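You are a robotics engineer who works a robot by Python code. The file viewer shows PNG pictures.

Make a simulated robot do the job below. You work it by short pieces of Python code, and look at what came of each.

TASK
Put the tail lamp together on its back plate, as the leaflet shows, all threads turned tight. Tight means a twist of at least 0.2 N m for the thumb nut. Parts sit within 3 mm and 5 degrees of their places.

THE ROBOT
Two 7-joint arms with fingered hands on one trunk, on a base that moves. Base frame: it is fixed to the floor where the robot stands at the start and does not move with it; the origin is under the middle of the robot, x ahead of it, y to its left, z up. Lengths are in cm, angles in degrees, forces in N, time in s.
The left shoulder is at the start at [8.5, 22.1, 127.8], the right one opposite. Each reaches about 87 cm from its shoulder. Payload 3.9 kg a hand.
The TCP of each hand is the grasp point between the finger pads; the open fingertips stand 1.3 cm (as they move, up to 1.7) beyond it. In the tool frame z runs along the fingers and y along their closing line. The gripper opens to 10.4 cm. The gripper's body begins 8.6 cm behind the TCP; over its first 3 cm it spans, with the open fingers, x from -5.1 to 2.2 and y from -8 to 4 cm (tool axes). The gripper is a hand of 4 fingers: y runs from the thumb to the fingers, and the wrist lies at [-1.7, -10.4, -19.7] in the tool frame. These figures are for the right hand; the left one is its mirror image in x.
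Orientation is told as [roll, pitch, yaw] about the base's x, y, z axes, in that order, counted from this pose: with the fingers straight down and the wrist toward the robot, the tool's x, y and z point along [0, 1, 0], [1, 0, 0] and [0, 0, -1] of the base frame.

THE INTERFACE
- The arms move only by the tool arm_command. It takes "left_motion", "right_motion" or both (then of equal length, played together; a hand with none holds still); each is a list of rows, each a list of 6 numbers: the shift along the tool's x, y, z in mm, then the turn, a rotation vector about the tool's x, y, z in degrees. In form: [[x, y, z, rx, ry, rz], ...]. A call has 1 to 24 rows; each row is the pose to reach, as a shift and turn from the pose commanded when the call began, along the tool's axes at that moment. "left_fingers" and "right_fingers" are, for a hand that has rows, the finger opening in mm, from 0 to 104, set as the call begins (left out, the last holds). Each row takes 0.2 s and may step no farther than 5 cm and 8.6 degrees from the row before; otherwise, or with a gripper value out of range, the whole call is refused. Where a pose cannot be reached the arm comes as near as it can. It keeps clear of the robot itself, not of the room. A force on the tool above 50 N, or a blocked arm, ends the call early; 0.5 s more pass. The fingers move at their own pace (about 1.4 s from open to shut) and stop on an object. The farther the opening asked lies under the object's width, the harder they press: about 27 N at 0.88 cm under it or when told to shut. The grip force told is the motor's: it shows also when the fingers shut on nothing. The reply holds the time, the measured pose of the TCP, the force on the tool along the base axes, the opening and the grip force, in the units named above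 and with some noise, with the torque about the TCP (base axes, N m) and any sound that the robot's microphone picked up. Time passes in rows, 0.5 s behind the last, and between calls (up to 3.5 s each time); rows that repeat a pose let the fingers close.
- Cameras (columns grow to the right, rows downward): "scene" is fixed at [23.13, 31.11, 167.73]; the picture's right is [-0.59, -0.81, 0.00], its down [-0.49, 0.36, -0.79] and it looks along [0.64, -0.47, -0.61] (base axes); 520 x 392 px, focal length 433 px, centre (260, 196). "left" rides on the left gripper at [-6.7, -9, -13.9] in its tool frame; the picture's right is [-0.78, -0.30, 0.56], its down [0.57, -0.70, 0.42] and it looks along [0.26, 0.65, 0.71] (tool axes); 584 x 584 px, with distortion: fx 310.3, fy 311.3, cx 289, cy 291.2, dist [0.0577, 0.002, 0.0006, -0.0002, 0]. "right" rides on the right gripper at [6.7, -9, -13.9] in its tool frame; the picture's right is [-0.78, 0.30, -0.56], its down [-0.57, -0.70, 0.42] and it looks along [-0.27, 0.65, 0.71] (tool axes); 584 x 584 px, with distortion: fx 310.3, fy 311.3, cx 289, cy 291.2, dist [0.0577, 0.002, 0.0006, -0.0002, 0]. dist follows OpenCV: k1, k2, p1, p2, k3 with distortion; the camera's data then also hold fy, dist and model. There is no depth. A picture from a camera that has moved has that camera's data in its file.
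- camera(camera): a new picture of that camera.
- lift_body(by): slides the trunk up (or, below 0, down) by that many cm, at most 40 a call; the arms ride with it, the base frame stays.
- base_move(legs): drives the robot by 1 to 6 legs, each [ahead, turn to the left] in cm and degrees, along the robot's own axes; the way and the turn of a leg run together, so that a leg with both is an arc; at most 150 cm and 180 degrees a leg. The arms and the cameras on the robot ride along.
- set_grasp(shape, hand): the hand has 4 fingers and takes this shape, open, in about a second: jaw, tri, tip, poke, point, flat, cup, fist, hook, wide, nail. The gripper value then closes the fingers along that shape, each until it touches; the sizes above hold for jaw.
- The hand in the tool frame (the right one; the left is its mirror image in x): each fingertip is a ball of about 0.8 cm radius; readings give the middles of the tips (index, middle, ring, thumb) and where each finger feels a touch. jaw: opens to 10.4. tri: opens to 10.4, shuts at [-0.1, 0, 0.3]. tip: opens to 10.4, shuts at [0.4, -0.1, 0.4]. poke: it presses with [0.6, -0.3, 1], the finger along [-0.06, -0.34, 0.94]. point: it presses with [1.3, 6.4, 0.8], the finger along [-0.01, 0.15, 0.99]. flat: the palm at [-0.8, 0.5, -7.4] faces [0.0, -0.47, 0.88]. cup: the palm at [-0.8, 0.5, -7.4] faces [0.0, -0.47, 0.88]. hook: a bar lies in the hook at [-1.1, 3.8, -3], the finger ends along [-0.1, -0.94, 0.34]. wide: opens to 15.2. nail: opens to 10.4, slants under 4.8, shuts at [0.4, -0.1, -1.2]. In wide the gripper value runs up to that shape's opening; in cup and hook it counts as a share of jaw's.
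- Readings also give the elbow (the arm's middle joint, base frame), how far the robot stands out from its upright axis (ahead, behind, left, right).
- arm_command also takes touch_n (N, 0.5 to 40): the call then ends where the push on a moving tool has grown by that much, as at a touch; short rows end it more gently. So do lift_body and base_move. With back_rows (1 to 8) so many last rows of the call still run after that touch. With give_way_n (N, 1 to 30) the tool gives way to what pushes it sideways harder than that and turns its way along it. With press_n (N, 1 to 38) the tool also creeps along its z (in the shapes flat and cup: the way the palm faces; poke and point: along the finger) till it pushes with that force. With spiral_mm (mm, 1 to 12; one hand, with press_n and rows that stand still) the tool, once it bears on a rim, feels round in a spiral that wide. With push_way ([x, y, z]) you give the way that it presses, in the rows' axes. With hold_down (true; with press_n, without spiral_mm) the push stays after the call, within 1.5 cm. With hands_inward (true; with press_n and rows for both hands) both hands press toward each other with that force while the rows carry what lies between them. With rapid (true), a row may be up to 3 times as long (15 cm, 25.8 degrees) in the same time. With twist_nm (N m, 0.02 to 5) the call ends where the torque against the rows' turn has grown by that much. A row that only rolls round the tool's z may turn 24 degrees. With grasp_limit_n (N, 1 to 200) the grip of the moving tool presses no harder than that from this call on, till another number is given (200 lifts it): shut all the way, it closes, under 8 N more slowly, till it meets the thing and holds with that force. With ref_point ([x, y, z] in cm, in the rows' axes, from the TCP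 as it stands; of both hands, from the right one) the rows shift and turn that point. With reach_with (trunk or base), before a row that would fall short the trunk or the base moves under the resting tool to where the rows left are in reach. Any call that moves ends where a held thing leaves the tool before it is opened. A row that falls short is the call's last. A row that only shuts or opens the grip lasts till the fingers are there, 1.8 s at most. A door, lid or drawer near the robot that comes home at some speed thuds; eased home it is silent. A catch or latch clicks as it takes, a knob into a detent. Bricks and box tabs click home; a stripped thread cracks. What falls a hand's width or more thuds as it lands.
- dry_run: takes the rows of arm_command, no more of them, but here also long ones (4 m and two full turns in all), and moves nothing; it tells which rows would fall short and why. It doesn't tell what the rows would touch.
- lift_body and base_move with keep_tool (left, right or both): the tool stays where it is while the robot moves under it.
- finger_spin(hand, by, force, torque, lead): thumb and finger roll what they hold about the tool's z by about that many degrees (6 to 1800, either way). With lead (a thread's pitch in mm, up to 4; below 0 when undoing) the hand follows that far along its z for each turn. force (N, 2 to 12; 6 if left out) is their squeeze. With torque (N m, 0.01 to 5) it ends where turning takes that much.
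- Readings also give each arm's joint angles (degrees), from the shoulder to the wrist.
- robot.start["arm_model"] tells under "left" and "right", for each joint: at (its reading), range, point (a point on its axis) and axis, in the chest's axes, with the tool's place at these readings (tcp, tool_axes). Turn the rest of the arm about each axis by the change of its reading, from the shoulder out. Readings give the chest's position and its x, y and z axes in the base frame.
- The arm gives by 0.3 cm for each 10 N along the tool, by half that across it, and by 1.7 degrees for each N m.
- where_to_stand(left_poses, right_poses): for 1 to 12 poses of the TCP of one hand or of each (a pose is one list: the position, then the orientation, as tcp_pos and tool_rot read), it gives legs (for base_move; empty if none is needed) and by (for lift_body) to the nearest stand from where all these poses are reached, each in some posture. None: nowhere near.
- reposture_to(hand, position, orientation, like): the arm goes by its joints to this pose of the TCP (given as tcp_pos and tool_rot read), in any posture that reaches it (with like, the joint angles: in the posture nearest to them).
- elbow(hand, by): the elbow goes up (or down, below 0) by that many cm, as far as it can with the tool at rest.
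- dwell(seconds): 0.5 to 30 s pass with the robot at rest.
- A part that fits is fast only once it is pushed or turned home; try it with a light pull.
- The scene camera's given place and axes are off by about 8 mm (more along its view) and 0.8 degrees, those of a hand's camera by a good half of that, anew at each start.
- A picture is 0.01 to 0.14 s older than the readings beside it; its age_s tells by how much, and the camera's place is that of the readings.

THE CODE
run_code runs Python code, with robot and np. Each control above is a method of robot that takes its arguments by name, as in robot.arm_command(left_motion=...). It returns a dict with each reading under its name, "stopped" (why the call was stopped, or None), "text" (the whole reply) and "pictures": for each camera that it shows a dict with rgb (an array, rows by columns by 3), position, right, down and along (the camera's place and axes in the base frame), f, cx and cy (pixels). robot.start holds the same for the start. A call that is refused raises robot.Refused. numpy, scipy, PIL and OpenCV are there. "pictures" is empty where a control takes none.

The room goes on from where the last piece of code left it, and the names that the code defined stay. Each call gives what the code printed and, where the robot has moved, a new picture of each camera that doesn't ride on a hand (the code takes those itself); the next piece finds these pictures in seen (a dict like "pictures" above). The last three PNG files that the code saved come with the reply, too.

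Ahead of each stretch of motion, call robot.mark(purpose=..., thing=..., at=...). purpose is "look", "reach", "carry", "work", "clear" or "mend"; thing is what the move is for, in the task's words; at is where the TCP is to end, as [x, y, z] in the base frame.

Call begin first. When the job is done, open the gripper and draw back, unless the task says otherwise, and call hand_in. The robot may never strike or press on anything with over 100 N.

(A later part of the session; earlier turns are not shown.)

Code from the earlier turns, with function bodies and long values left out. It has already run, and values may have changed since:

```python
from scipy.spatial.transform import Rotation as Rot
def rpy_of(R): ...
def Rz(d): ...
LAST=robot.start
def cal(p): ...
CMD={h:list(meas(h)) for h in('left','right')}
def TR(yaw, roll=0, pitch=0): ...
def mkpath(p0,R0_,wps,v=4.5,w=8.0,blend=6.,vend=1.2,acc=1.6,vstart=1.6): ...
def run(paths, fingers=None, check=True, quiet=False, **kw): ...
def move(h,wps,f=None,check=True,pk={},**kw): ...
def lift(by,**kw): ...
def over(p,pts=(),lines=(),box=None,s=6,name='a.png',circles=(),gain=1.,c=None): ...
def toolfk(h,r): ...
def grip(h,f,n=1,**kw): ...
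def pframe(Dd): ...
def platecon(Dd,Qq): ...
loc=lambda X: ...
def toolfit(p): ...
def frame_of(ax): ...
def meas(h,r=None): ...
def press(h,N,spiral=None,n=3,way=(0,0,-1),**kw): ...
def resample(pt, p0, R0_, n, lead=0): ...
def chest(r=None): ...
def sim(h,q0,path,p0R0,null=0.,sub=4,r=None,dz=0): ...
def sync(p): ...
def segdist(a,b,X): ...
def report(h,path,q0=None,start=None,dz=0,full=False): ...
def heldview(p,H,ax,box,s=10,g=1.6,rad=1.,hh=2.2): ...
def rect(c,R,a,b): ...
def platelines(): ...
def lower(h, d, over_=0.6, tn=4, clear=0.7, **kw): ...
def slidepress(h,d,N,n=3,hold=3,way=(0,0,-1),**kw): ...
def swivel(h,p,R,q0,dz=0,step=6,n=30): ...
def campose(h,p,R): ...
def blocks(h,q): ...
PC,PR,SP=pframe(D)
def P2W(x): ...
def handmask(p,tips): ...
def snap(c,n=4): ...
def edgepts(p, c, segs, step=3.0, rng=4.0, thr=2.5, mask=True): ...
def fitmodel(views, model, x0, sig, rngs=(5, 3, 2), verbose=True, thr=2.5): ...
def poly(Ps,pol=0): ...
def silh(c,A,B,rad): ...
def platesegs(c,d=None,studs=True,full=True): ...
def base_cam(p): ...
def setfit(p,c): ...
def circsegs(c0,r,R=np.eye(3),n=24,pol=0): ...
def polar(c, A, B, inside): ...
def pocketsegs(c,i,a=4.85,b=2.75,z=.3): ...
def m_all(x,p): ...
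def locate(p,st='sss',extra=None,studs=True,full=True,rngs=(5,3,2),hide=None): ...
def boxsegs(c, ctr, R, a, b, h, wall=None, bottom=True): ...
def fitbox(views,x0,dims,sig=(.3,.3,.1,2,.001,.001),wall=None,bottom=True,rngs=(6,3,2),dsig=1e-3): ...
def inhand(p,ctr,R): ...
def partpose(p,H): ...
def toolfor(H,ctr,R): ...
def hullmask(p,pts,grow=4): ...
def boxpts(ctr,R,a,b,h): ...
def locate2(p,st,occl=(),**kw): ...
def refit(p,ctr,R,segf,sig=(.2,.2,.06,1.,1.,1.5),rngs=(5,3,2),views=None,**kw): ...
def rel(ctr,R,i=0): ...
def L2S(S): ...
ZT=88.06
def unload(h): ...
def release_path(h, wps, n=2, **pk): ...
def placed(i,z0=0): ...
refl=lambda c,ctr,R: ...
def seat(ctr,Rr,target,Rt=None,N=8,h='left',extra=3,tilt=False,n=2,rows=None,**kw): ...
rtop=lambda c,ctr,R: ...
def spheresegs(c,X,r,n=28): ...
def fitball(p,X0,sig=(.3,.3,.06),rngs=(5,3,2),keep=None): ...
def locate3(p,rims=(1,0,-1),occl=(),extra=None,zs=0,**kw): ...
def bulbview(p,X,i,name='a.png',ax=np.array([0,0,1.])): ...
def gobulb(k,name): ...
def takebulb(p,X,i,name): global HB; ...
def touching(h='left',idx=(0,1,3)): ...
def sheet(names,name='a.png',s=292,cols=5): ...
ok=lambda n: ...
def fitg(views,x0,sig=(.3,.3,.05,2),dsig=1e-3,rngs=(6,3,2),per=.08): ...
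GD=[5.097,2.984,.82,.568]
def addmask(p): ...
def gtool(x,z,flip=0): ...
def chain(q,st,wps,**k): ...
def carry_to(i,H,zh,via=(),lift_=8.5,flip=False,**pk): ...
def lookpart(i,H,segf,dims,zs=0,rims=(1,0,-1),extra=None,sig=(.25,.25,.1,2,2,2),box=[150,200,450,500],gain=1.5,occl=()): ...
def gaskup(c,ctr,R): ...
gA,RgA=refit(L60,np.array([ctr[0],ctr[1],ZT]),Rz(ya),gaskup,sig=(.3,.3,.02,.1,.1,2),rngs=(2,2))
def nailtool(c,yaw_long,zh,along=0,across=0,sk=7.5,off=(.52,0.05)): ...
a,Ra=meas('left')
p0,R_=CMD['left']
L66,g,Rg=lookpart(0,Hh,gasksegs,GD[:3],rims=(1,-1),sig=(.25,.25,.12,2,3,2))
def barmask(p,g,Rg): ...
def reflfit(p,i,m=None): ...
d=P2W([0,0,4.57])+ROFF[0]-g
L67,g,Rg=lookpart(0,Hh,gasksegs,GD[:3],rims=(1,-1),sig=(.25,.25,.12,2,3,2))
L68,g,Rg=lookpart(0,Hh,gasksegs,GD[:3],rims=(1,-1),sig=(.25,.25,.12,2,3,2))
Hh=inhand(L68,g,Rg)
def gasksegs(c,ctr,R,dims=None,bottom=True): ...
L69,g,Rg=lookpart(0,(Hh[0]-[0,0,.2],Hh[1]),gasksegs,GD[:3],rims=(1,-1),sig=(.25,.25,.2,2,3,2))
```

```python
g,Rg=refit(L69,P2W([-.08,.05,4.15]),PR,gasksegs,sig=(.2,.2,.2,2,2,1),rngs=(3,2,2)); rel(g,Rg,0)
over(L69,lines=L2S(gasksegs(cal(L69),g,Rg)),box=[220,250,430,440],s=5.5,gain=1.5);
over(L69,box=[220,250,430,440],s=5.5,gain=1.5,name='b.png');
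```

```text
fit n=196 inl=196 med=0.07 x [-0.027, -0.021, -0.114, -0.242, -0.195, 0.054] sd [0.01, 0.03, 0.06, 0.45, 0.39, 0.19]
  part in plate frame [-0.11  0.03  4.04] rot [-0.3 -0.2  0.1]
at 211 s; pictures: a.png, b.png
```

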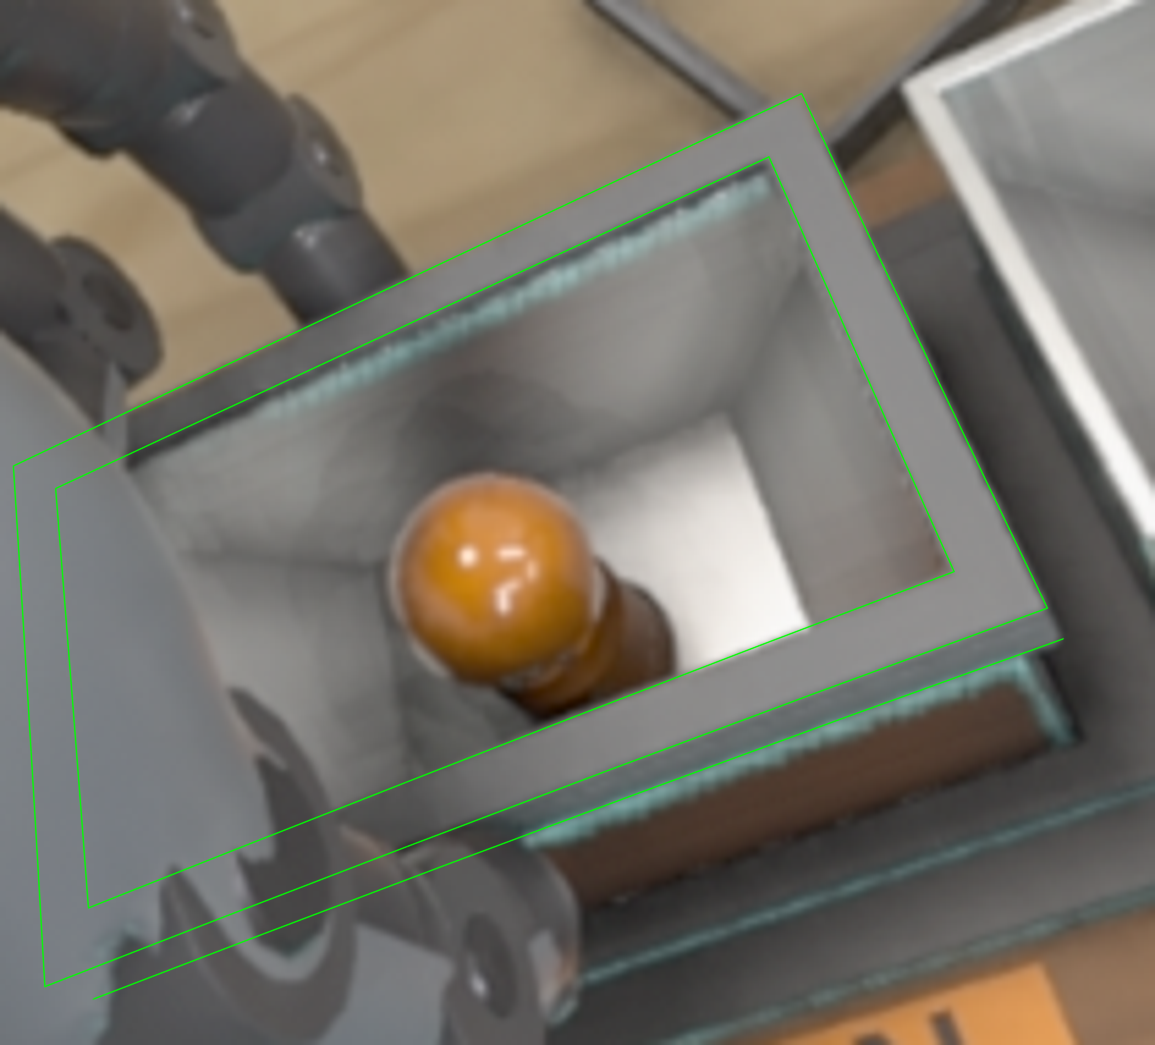

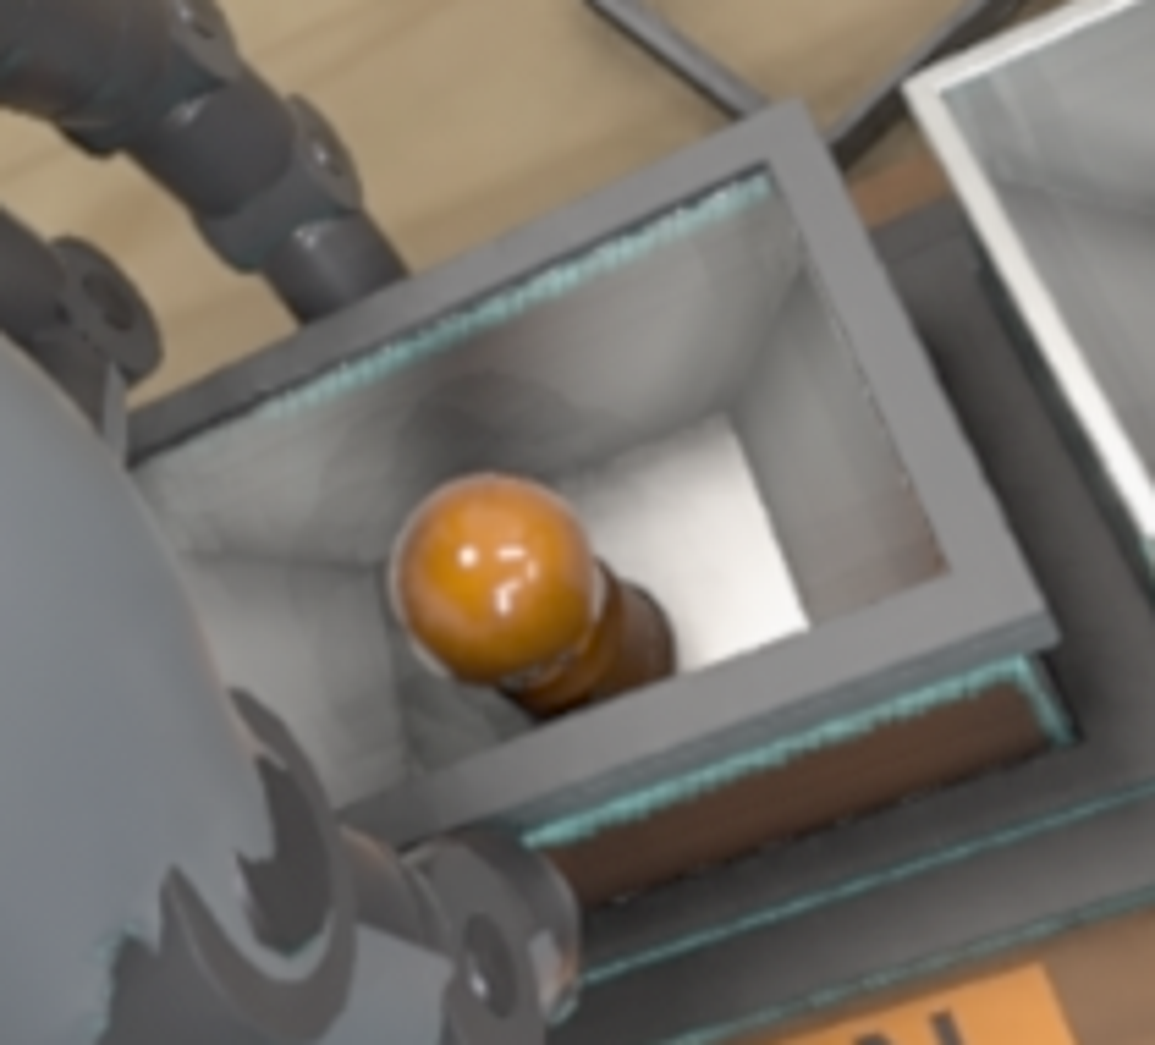

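```python
gA2,RgA2=refit(L66,gA,RgA,gaskup,sig=(.3,.3,.02,.1,.1,2),rngs=(2,2)) if False else (gA,RgA)
ya=28.8
HP=[(x,y,z) for x in(-2.5,5.1) for y in(-8,-2,4) for z in(-8.6,-12.9)]+[(x,y,z) for x in(-2,4) for y in(-3,3,5) for z in(-3.5,)]
HS=[(np.array(p,float),.0) for p in HP]+[(np.array([1.7,-10.4,-19.7]),5.),(np.array([-6.7,-9,-13.9]),3.),(np.array([1,-7,-15.]),4.5),(np.array([0,-5.5,-3.]),1.2)]
lf0,lf1,lf2=np.array([105.9,-31.4,ZT]),np.array([64.3,-37,ZT]),np.array([107.7,-46.4,114.4])
def envdist(X,top=5.0):
    l=loc(X); bd=lambda c,hh: np.linalg.norm(np.maximum(np.abs(l-c)-hh,0))
    d={'table':X[2]-ZT,'refl':bd(np.array([0,0,top/2]),np.array([16.2,3,top/2])),'board':bd(np.array([0,.5,-1]),np.array([22,6.5,1.])),'stud':min(bd(np.array([s*18.6,0,3.4]),np.array([.3,2.9,3.4])) for s in(1,-1))}
    e1=(lf1-lf0); e2=lf2-lf0; a=np.clip((X-lf0)@e1/(e1@e1),0,1); b=np.clip((X-lf0)@e2/(e2@e2),0,1); d['leaf']=np.linalg.norm(X-lf0-a*e1-b*e2)
    d['wall']=X[1]-(-53+(X[0]-111)*4/35)
    return d
def handclear(path,top=5.0,HS_=None):
    m={}
    for p,R in path:
        for t,rad in HS_ or HS:
            for k,v in envdist(p+R@t,top).items(): m[k]=min(m.get(k,99),v-rad)
    print('  hand clearance',{k:round(float(v),1) for k,v in m.items()})
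PIN=np.array([-.52,-.1,.17])   # pinch point in the tool
def pinchpose(P,yaw_long,roll,sk=7.5):
    R=Rot.from_rotvec(np.radians(roll)*(Rz(yaw_long)@[0,1,0])).as_matrix()@TR(yaw_long-90+sk); return np.array(P)-R@PIN,R
axA=Rz(ya)@[1,0,0]; P0=gA-3.8*axA+[0,0,.85]
st=pinchpose(P0,ya,0); print(st[0],rpy_of(st[1]))
pt=release_path('left',[(3.5,),(st[0]+[2,2,8],st[1]),(st[0]+[0,0,3],st[1]),st]); q=report('left',pt); handclear(pt[3:])
for yl,roll,P1 in[(-10,75,[72,-23,97.6]),(-25,75,[72,-23,97.6]),(-25,85,[72,-23,97.6]),(0,60,[72,-23,97.6])]:
    mid=pinchpose(P0+[1,-1,9],ya-10,0); en=pinchpose(P1,yl,roll)
    pt=mkpath(*st,[mid,en]); q2=report('left',pt,q0=q,start=st); handclear(pt[5:])
    fin=pinchpose(np.array([P1[0],P1[1],ZT+1.1])+Rz(yl)@[6,0,0],yl,0); pt=mkpath(*en,[fin]); report('left',pt,q0=q2,start=en); handclear(pt)
```

```text
[ 67.39 -21.02  89.08] [  0.    0.  -53.7]
left rows 11 link-axis dist {'chest': 39.0, 'studs': 12.4, 'bench': 15.2, 'leaf': 32.1} min elbow z 122.0 ikerr 0.0 margins [105   4  40  25 125  10  30] end q [ 61 -18 -97  46  38 -87 131] elb [ 94.  -2. 122.]
  hand clearance {'table': 2.8, 'refl': 2.6, 'board': 1.3, 'stud': 3.9, 'leaf': 11.0, 'wall': 31.6}
left rows 14 link-axis dist {'chest': 20.7, 'studs': 7.9, 'bench': 8.4, 'leaf': 21.5} min elbow z 111.0 ikerr 0.0 margins [ 83   8  50  44 126  22  20] end q [ 17  21 -58  78 -31   6 144] elb [118.   6. 111.]
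  hand clearance {'table': 5.5, 'refl': 5.0, 'board': 6.3, 'stud': 4.6, 'leaf': 8.1, 'wall': 26.8}
left rows 12 link-axis dist {'chest': 21.7, 'studs': 8.5, 'bench': 9.1, 'leaf': 21.8} min elbow z 111.7 ikerr 0.0 margins [ 85  41  31  48 132  52  19] end q [  74   18 -115   90   27  -62  123] elb [109. -12. 129.]
  hand clearance {'table': 3.1, 'refl': 5.4, 'board': 4.5, 'stud': 5.0, 'leaf': 6.9, 'wall': 26.7}
left rows 15 link-axis dist {'chest': 30.9, 'studs': 13.1, 'bench': 8.5, 'leaf': 16.5} min elbow z 117.1 ikerr 0.0 margins [103   8  50  45 126  22  40] end q [ 38  29 -80  75   9  16 122] elb [119.  -3. 117.]
  hand clearance {'table': 5.5, 'refl': 7.5, 'board': 8.5, 'stud': 9.4, 'leaf': 5.6, 'wall': 24.1}
left rows 12 link-axis dist {'chest': 31.4, 'studs': 13.5, 'bench': 9.1, 'leaf': 16.8} min elbow z 117.5 ikerr 0.0 margins [ 93  44  29  52 140  65  46] end q [  76   21 -117   88   23  -49  114] elb [110. -12. 130.]
  hand clearance {'table': 3.1, 'refl': 6.2, 'board': 6.4, 'stud': 9.6, 'leaf': 5.0, 'wall': 23.3}
left rows 16 link-axis dist {'chest': 28.7, 'studs': 11.2, 'bench': 5.0, 'leaf': 14.6} min elbow z 115.1 ikerr 0.0 margins [100   8  50  45 126  22  39] end q [ 34  24 -76  67   8  28 124] elb [117.  -1. 115.]
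  hand clearance {'table': 4.2, 'refl': 7.5, 'board': 7.3, 'stud': 8.3, 'leaf': 4.7, 'wall': 24.0}
left rows 14 link-axis dist {'chest': 29.1, 'studs': 11.6, 'bench': 5.7, 'leaf': 14.8} min elbow z 115.4 ikerr 0.0 margins [ 89  42  24  53 139  67  41] end q [  80   19 -122   88   24  -47  119] elb [109. -13. 132.]
  hand clearance {'table': 3.1, 'refl': 6.2, 'board': 6.4, 'stud': 8.9, 'leaf': 4.7, 'wall': 23.0}
left rows 12 link-axis dist {'chest': 29.8, 'studs': 11.9, 'bench': 13.3, 'leaf': 27.3} min elbow z 116.8 ikerr 0.0 margins [101   8  50  44 126  21   8] end q [ 35  32 -81  91 -31 -26 163] elb [121.  -1. 117.]
  hand clearance {'table': 6.9, 'refl': 5.3, 'board': 8.1, 'stud': 7.4, 'leaf': 10.1, 'wall': 28.9}
left rows 10 link-axis dist {'chest': 31.2, 'studs': 12.4, 'bench': 13.8, 'leaf': 27.6} min elbow z 117.8 ikerr 0.0 margins [104  41  41  45 137  40  11] end q [  64   18 -105   89   25  -74  122] elb [110. -10. 125.]
  hand clearance {'table': 3.1, 'refl': 5.3, 'board': 3.5, 'stud': 7.8, 'leaf': 8.4, 'wall': 28.6}
at 211 s; pictures: none, as the robot has not moved
```

```python
robot.mark(purpose='clear',thing='gasket',at=list(CMD['left'][0]+[0,0,4]))
pt=release_path('left',[(3.8,),(st[0]+[1.5,1,8.5],st[1]),(st[0]+[0,0,2.8],st[1])],n=2,blend=3)
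n0=4
robot.mark(purpose='mend',thing='gasket',at=list(st[0]))
r=run({'left':pt},{'left':74})
print(LAST['left_fingertips'])
L70=snap('left'); gA,RgA=refit(L70,gA,RgA,gaskup,sig=(.3,.3,.02,.1,.1,2),rngs=(4,3,2)); ya=np.degrees(np.arctan2(RgA[1,0],RgA[0,0])); print(gA,ya)
over(L70,lines=L2S(gaskup(cal(L70),gA,RgA)),box=[0,0,584,584],s=2,gain=1.4);
```

```text
t 214.4 stopped: None base [88.52, 25.73, -93.2] chest [88.38, 25.83, 136.99]
  left [67.32, -21.0, 91.67] [0.0, -0.1, -53.6] F [-0.3, 0.0, 0.2] T [0.02, 0.0, -0.01] gap 7.4 gf 0.0 q [67.6, -14.4, -99.0, 54.8, 44.8, -89.8, 135.2] elb [94.55, -4.57, 124.14]
  + left joints allow a turn about the tool's z of [160.0, 0.0]
  err [ 0.05  0.   -0.24] [0.03 0.01 0.17]
[[-1.13, 4.38, 0.43], [1.04, -0.27, -4.61], [3.0, -0.61, -5.45], [0.0, -4.57, 0.29]]
  fit n=176 inl=176 med=0.25 x [0.038, 0.018, -0.01, 0.029, 0.017, 0.261] sd [0.01, 0.01, 0.02, 0.1, 0.1, 0.11]
[ 70.28 -19.4   88.05] 29.06058814993945
at 214 s; pictures: scene, a.png
```

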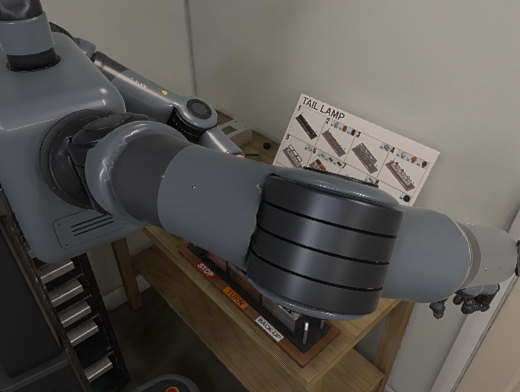

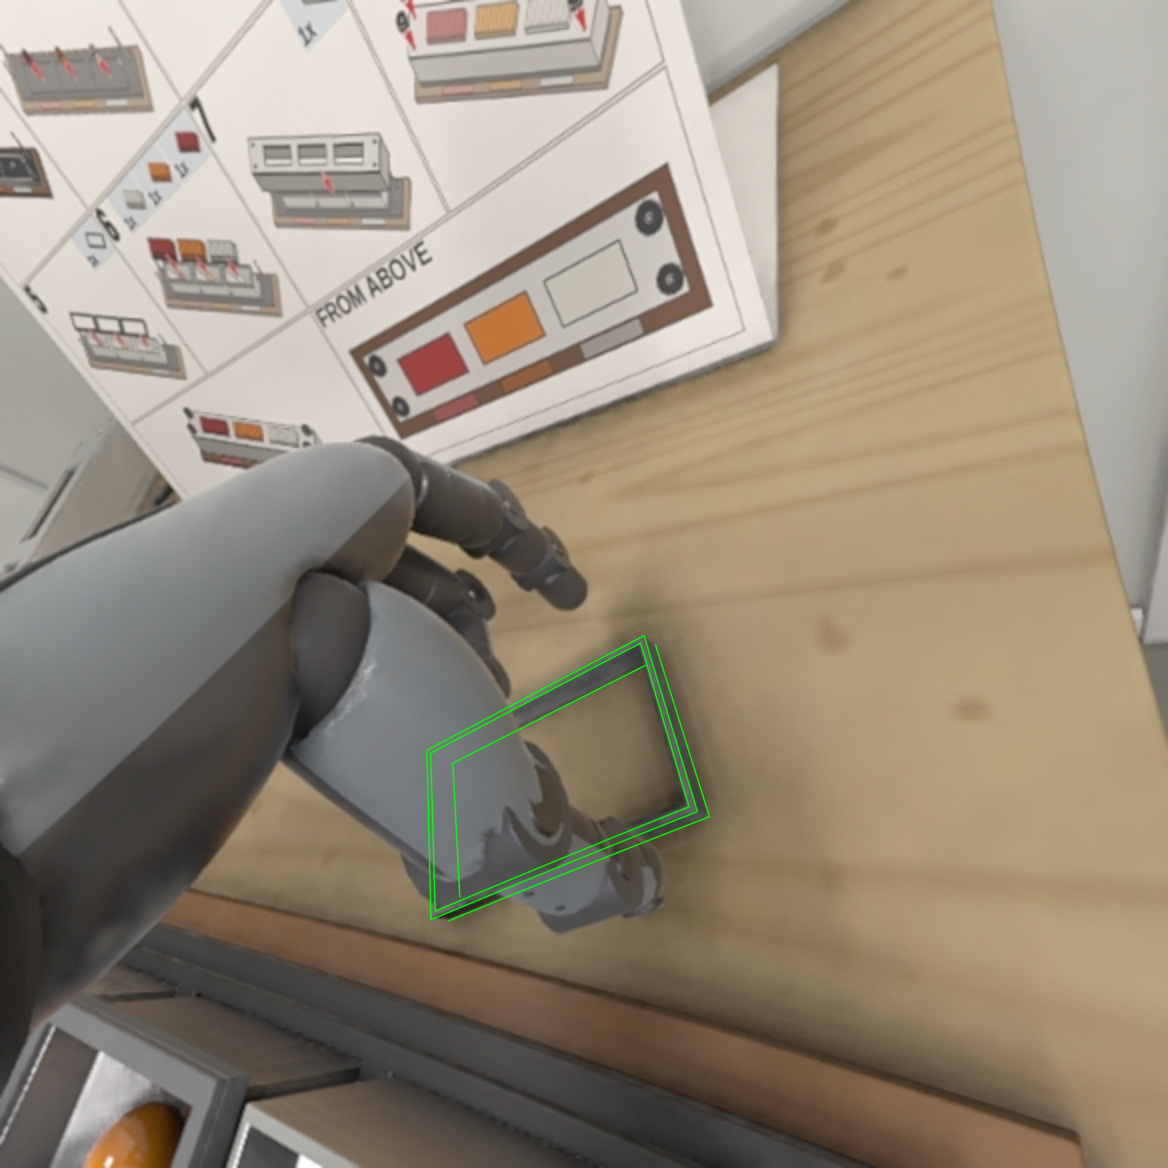

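```python
axA=Rz(ya)@[1,0,0]; P0=gA-3.7*axA; P0[2]=ZT+.85
st=pinchpose(P0,ya,0)
r=move('left',[(st[0]+[0,0,.7],st[1]),(st[0]-[0,0,.25],st[1])],f=71,touch_n=3,pk=dict(v=.6,vend=.2,blend=.3,acc=.15,vstart=.6))
a,Ra=meas('left'); print(a-[0,0,ZT],LAST['left_fingertips'])
p0,R_=CMD['left']; d=np.r_[(st[0]-a)[:2]*.5,-.3]
r=run({'left':[(p0+d*.4,R_),(p0+d,R_),(p0+d,R_),(p0+d,R_)]},{'left':66},grasp_limit_n=6)
print(meas('left')[0]-[0,0,ZT],LAST['left_fingertips'])
L71=snap('left'); over(L71,lines=L2S(gaskup(cal(L71),gA,RgA)),box=[180,240,420,480],s=4,gain=1.5);
```

```text
rows 7
left hand would fall short: row 2, 3, 4, 5, 6, 7 (row 2: the arm would meet the robot's body; short by 0.7 cm and 0.0 degrees; the last pose is in reach with the trunk moved by -5.0 cm; with reach_with the robot looks for a place from which the rows are in reach)
left fingertips at the last pose, as now bent (base frame): [[69.2, -25.0, 88.4], [68.2, -20.0, 93.4], [69.5, -18.5, 94.2], [64.8, -17.2, 88.5]]
Traceback (most recent call last):
  File "code137", line 3, in <module>
    r=move('left',[(st[0]+[0,0,.7],st[1]),(st[0]-[0,0,.25],st[1])],f=71,touch_n=3,pk=dict(v=.6,vend=.2,blend=.3,acc=.15,vstart=.6))
  File "code16", line 58, in move
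    return run({h:pt},None if f is None else {h:f},check,**kw)
  File "code16", line 46, in run
    if 'fall short' in t: print(t); raise RuntimeError('short')
                                    ^^^^^^^^^^^^^^^^^^^^^^^^^^^
RuntimeError: short
at 214 s; pictures: scene
```

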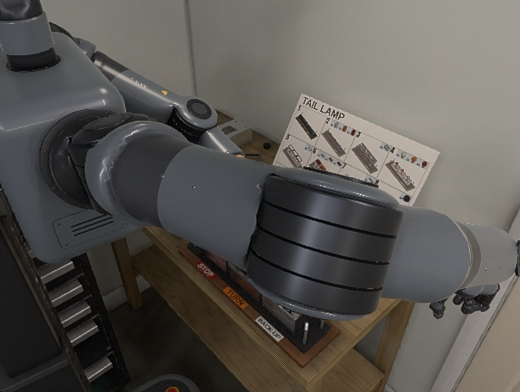

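```python
r=lift(-2.9,touch_n=3)
a,Ra=meas('left'); print(a-[0,0,ZT],LAST['left_fingertips'],st[0],CMD['left'][0])
L71=snap('left'); over(L71,lines=L2S(gaskup(cal(L71),gA,RgA)),box=[180,240,420,480],s=4,gain=1.5);
```

```text
t 216.7 stopped: the force on the tool changed by as much as was asked; the commanded pose is now the measured one base [88.52, 25.73, -93.2] chest [88.43, 25.79, 134.53]
  left [67.33, -21.14, 89.27] [-0.1, -0.2, -53.7] F [-0.2, 0.6, 1.4] T [-0.01, 0.0, -0.01] gap 7.35 gf 0.1 q [67.7, -14.4, -99.2, 54.7, 45.0, -89.6, 135.3] elb [94.55, -4.94, 122.0]
  right [41.61, -24.03, 103.55] [-0.1, -0.1, -104.0] F [-0.1, 0.0, 0.0] T [0.03, 0.0, -0.01] gap 3.28 gf 0.1 q [93.4, 100.3, -123.8, 99.0, -102.4, 22.9, -140.6] elb [38.27, 13.88, 143.83]
  + left_touch [[-1.64, 4.75, 1.14], None, None, [-0.38, -5.17, 1.2]]
[ 67.33 -21.03   1.11] [[-1.06, 4.43, 0.36], [1.04, -0.27, -4.61], [3.0, -0.61, -5.45], [0.0, -4.57, 0.29]] [ 67.52 -20.97  89.08] [ 67.38 -21.02  89.23]
at 217 s; pictures: scene, a.png
```

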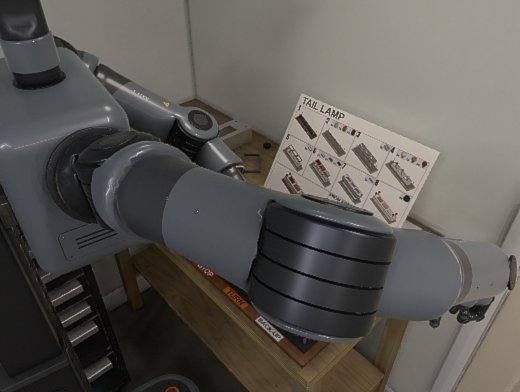

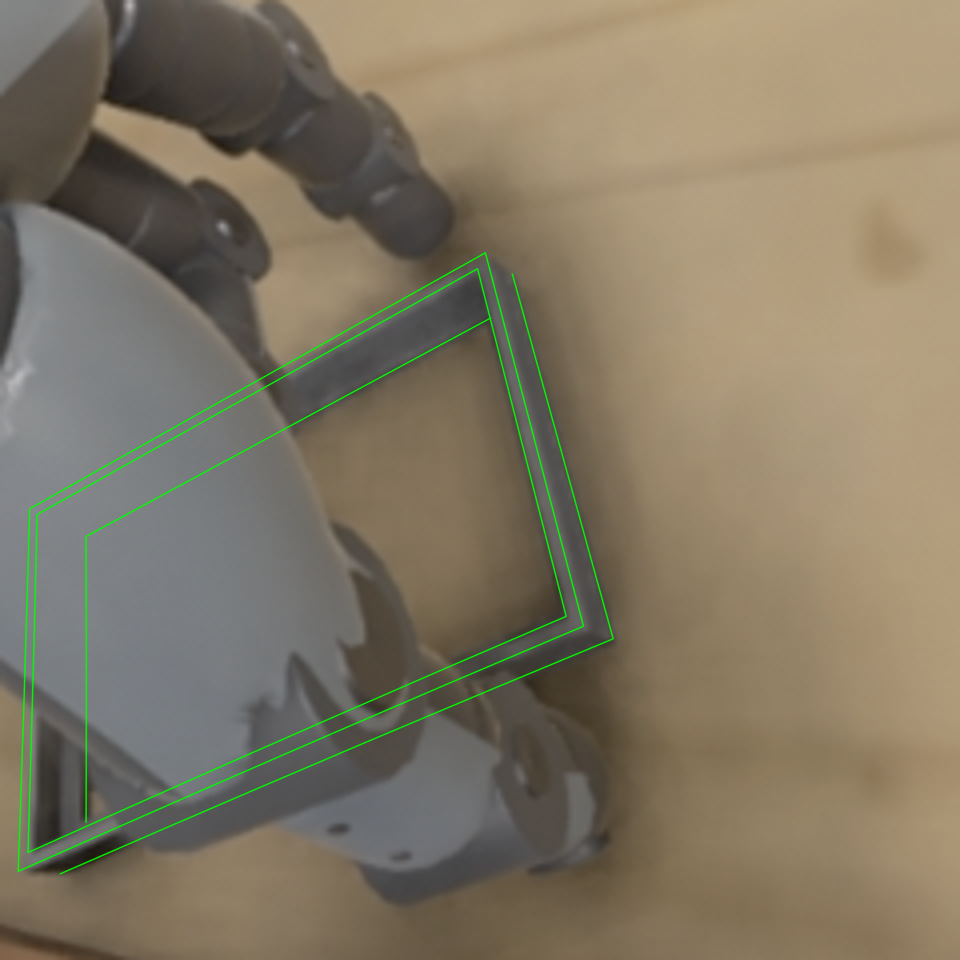

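```python
p0,R_=CMD['left']; d=np.r_[(st[0]-a)[:2]*.7,-.35]
r=run({'left':[(p0+d*.4,R_),(p0+d,R_),(p0+d,R_),(p0+d,R_)]},{'left':66},grasp_limit_n=6)
print(meas('left')[0]-[0,0,ZT],LAST['left_fingertips'])
L72=snap('left'); over(L72,lines=L2S(gaskup(cal(L72),gA,RgA)),box=[180,240,420,480],s=4,gain=1.5);
```

```text
t 217.9 stopped: None base [88.52, 25.73, -93.2] chest [88.45, 25.82, 134.52]
  left [67.59, -20.97, 88.93] [-0.1, -0.2, -53.7] F [-0.3, 0.1, 0.1] T [-0.04, 0.01, 0.03] gap 6.5 gf 0.1 q [67.4, -14.2, -99.5, 55.0, 44.8, -89.4, 135.6] elb [94.8, -4.53, 121.55]
  + left_mean force [-0.26, -0.14, 1.85]
  + right_mean force [0.02, -0.26, 0.08]
  + left joints allow a turn about the tool's z of [160.0, 0.0]
  err [0.03 0.01 0.12] [ 0.01  0.12 -0.01]
[ 67.54 -20.97   0.94] [[-1.12, 3.97, 0.0], [1.1, -0.41, -4.54], [3.0, -0.61, -5.45], [0.03, -4.25, -0.12]]
at 218 s; pictures: scene, a.png
```

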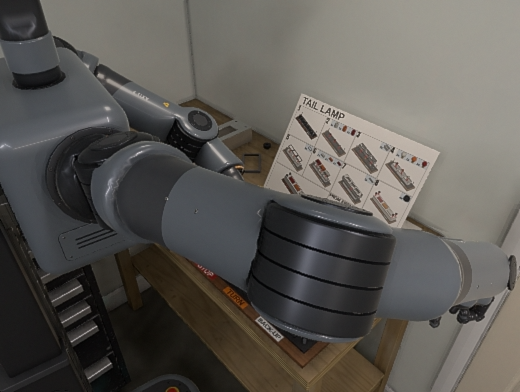

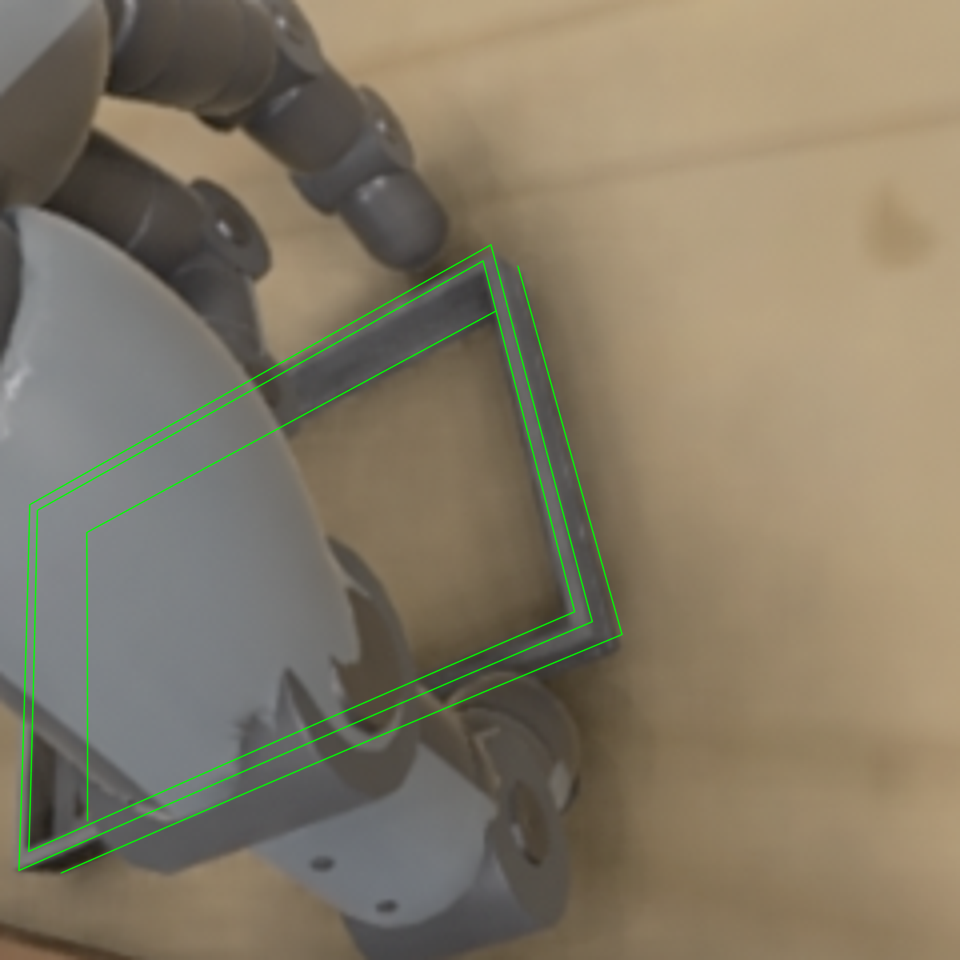

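```python
p0,R_=CMD['left']; d=np.array([0,0,-.45])
r=run({'left':[(p0+d*.8,R_),(p0+d,R_),(p0+d,R_),(p0+d,R_),(p0+d,R_)]},{'left':0},grasp_limit_n=6,check=False)
print(meas('left')[0]-[0,0,ZT],LAST['left_fingertips'])
L73=snap('left'); over(L73,lines=L2S(gaskup(cal(L73),gA,RgA)),box=[180,240,420,480],s=4,gain=1.5);
```

```text
t 219.4 stopped: None base [88.52, 25.73, -93.2] chest [88.46, 25.82, 134.52]
  left [67.5, -20.87, 88.6] [-0.1, -0.2, -53.7] F [0.2, 0.3, 1.1] T [-0.04, -0.01, 0.01] gap 5.75 gf 5.5 q [66.9, -14.6, -99.9, 54.2, 44.6, -89.0, 135.5] elb [94.57, -4.43, 121.41]
  + left_mean force [0.19, -0.02, 1.59]
  + left_touch [[-1.01, 2.83, -0.3], None, None, [-0.02, -3.06, -0.34]]
  + right_mean force [0.01, 0.03, -0.07]
  + left joints allow a turn about the tool's z of [160.0, 0.0]
  err [0.09 0.03 0.04] [-0.08  0.    0.03]
[ 67.62 -20.95   0.47] [[-0.95, 3.41, -0.61], [1.15, -0.31, -5.27], [3.02, -0.75, -6.04], [0.01, -3.53, -0.63]]
at 219 s; pictures: scene, a.png
```

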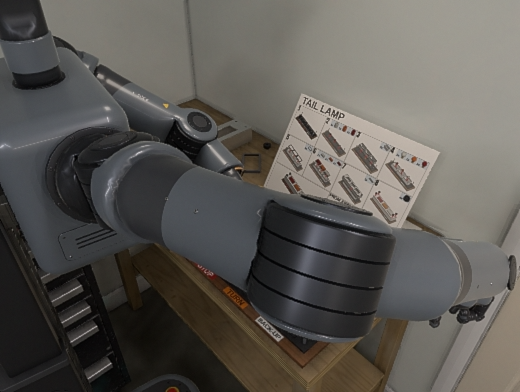

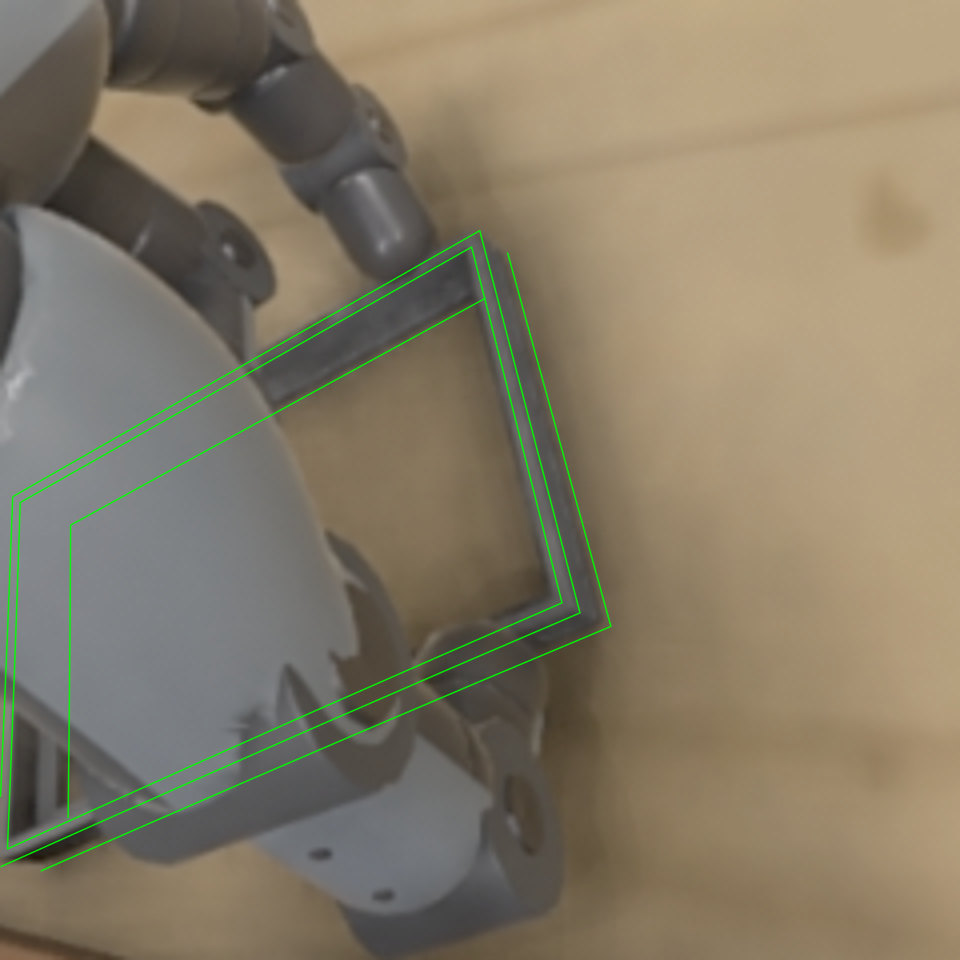

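```python
r=press('left',8,n=4); print(meas('left')[0]-[0,0,ZT],LAST['left_fingertips'])
L74=snap('left'); over(L74,lines=L2S(gaskup(cal(L74),gA,RgA)),box=[180,240,420,480],s=4,gain=1.5);
```

```text
t 219.9 stopped: None base [88.52, 25.73, -93.2] chest [88.47, 25.84, 134.53]
  left [67.49, -20.86, 88.56] [-0.1, -0.2, -53.7] F [0.6, 0.5, 1.9] T [-0.02, -0.02, 0.03] gap 5.78 gf 5.9 q [66.9, -14.7, -99.9, 53.9, 44.6, -88.9, 135.5] elb [94.57, -4.43, 121.41]
  + left_touch [[-1.0, 2.93, -0.37], None, None, [-0.07, -3.04, -0.4]]
  + left hand out of reach, approached as far as the arm can row 1 (row 1: the arm would meet the robot's body; short by 0.0 cm and 0.0 degrees)
  + left joints allow a turn about the tool's z of [160.0, 0.0]
  moved [-0.01 -0.   -0.03] now [ 67.61 -20.95  88.51]
[ 67.61 -20.95   0.45] [[-0.95, 3.41, -0.61], [1.08, -0.32, -5.59], [2.99, -0.62, -6.24], [0.01, -3.53, -0.63]]
at 220 s; pictures: scene, a.png
```

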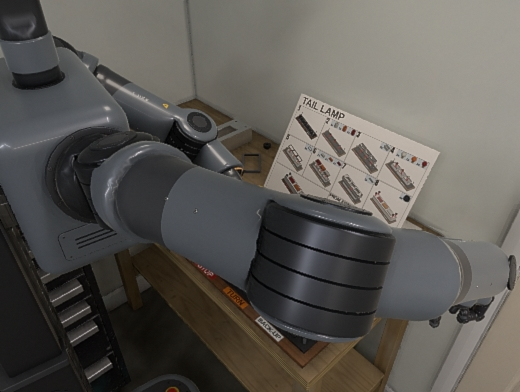

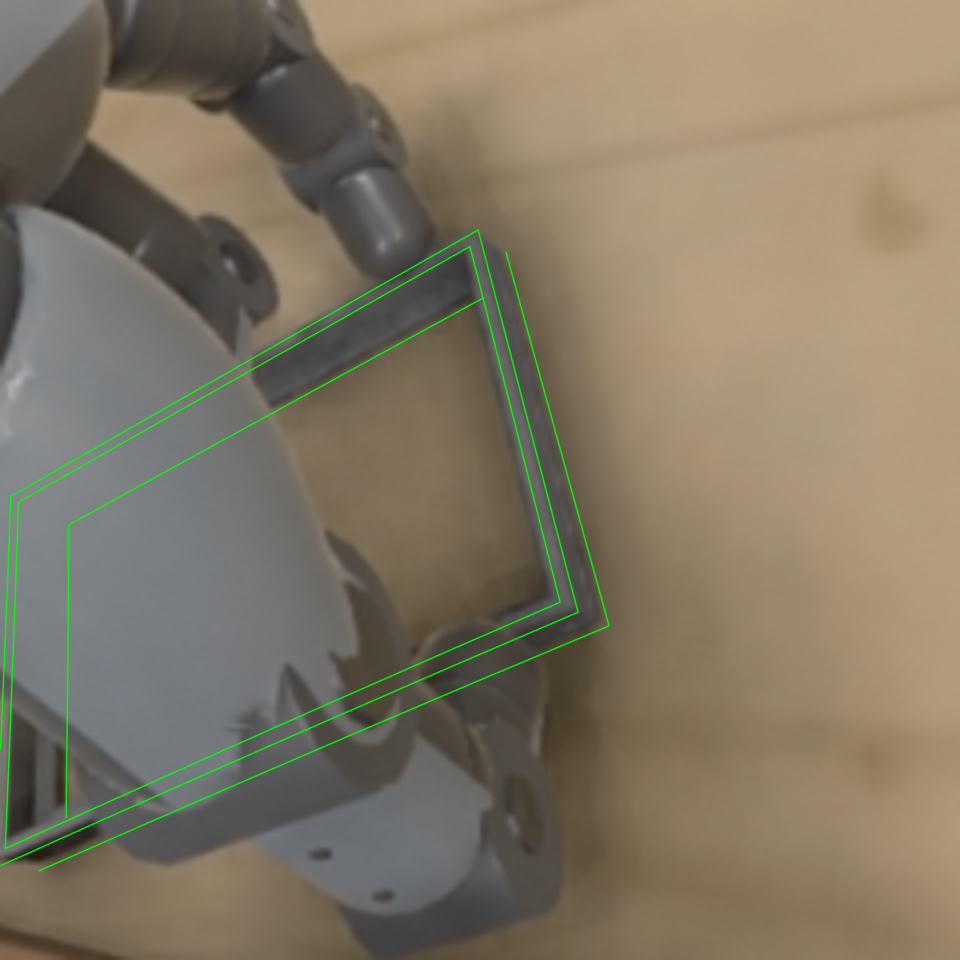

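```python
r=lift(-.6,touch_n=9)
print(meas('left')[0]-[0,0,ZT],LAST['left_fingertips'])
L74=snap('left'); over(L74,lines=L2S(gaskup(cal(L74),gA,RgA)),box=[180,240,420,480],s=4,gain=1.5);
```

```text
t 221.0 stopped: the force on the tool changed by as much as was asked; the commanded pose is now the measured one base [88.52, 25.73, -93.2] chest [88.44, 25.8, 134.21]
  left [67.51, -20.98, 88.31] [-0.4, -0.1, -53.7] F [1.3, 0.9, 3.5] T [-0.03, 0.04, 0.01] gap 5.72 gf 6.2 q [67.6, -14.3, -100.1, 54.8, 45.2, -88.9, 135.9] elb [94.58, -4.58, 121.26]
  right [41.6, -23.98, 103.16] [-0.1, -0.1, -104.0] F [0.0, 0.4, 0.0] T [0.0, 0.01, 0.03] gap 3.28 gf 0.0 q [93.3, 100.4, -123.7, 99.0, -102.5, 22.9, -140.5] elb [38.47, 13.7, 143.51]
  + left_touch [[-0.89, 2.95, -0.47], None, None, [-0.06, -3.1, -0.58]]
[ 67.57 -21.08   0.35] [[-0.95, 3.41, -0.61], [1.19, -0.21, -5.76], [3.01, -0.48, -6.31], [-0.03, -3.73, -0.62]]
at 221 s; pictures: scene, a.png
```

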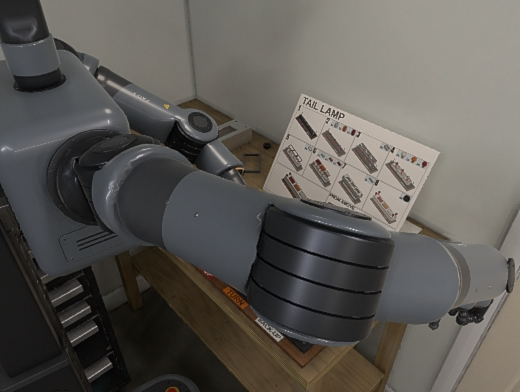

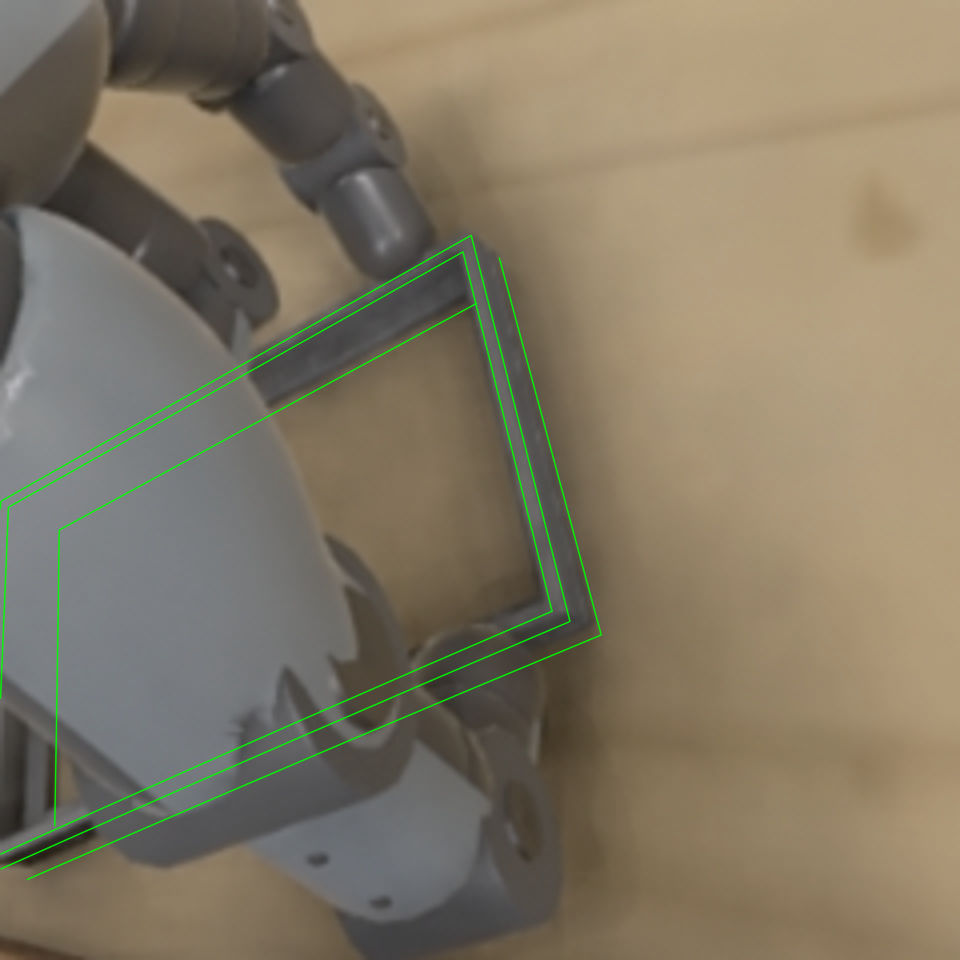

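```python
try: r=lift(-.4,touch_n=16)
except robot.Refused as e: print(e)
print(meas('left')[0]-[0,0,ZT],LAST['left_fingertips'])
```

```text
t 222.1 stopped: None base [88.52, 25.73, -93.2] chest [88.43, 25.94, 133.88]
  left [67.43, -20.91, 88.36] [-0.6, 0.0, -53.7] F [2.1, 1.0, 10.4] T [0.13, 0.12, -0.01] gap 5.66 gf 6.1 q [67.6, -14.1, -99.7, 55.1, 44.9, -89.1, 135.9] elb [94.85, -4.68, 121.07]
  right [41.58, -23.91, 102.82] [-0.1, -0.2, -104.0] F [0.5, 0.2, 0.4] T [0.02, -0.01, 0.02] gap 3.28 gf 0.0 q [93.1, 100.1, -123.8, 98.8, -102.6, 22.7, -140.3] elb [38.45, 13.13, 143.06]
  + left_touch [[-1.02, 2.88, -0.57], None, None, [-0.29, -3.32, -0.22]]
[ 67.51 -21.07   0.41] [[-0.95, 3.41, -0.61], [1.19, -0.21, -5.76], [3.01, -0.48, -6.31], [0.0, -3.7, -0.77]]
at 222 s; pictures: scene
```

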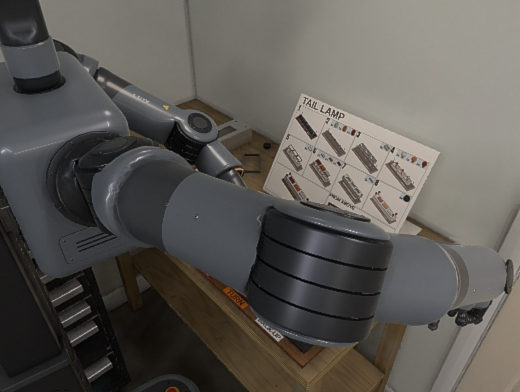

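```python
PIN=np.array([-.5,-.1,-.55])
mid=pinchpose([69,-22.5,ZT+10],5,0); p0,R_=CMD['left']
robot.mark(purpose='mend',thing='gasket',at=list(mid[0]))
wps=[(p0+[0,0,3],R_),mid]; pk=dict(vstart=.5,acc=.6,v=2.5,blend=2,vend=1.)
report('left',mkpath(*CMD['left'],wps,**pk))
r=move('left',wps,pk=pk); print(LAST['left_fingertips'])
L75=snap('left'); pt_,Rt=toolfit(L75)
def hang(pt_,Rt,th,sk=7.5):
    # gasket pose (upside-down model) drooping th degrees about the pinch line
    Rg=Rt@TR(sk-90).T@Rot.from_euler('y',th,degrees=True).as_matrix(); return pt_+Rt@PIN+Rg@[3.7,0,-.8],Rg
over(L75,lines=[rect(g_+R__@[0,0,.8],R__,5.1,2.98) for g_,R__ in [hang(pt_,Rt,t) for t in(0,30,60,90)]],box=[100,200,500,584],s=3,gain=1.4);
```

```text
left rows 8 link-axis dist {'chest': 40.2, 'studs': 12.0, 'bench': 14.8, 'leaf': 31.8} min elbow z 121.2 ikerr 0.0 margins [ 93   9  47  53 118  22  36] end q [ 76   7 -95  87  41 -87 121] elb [103. -11. 127.]
rows 8
t 224.1 stopped: None base [88.52, 25.73, -93.2] chest [88.39, 25.83, 133.64]
  left [69.42, -22.49, 97.4] [0.1, -0.5, -77.4] F [0.5, 0.3, -0.3] T [-0.02, 0.04, -0.03] gap 5.66 gf 4.8 q [76.4, 7.2, -95.4, 87.8, 40.6, -88.1, 121.9] elb [102.62, -10.93, 126.43]
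  + left_touch [[-0.97, 2.95, -0.3], None, None, [-0.14, -3.09, -0.44]]
  + left joints allow a turn about the tool's z of [160.0, -50.0]
  err [ 0.06  0.14 -0.23] [-0.33 -0.06  0.19]
[[-0.95, 3.41, -0.61], [1.06, -0.2, -5.57], [3.01, -0.52, -6.32], [-0.02, -3.74, -0.74]]
at 224 s; pictures: scene, a.png
```

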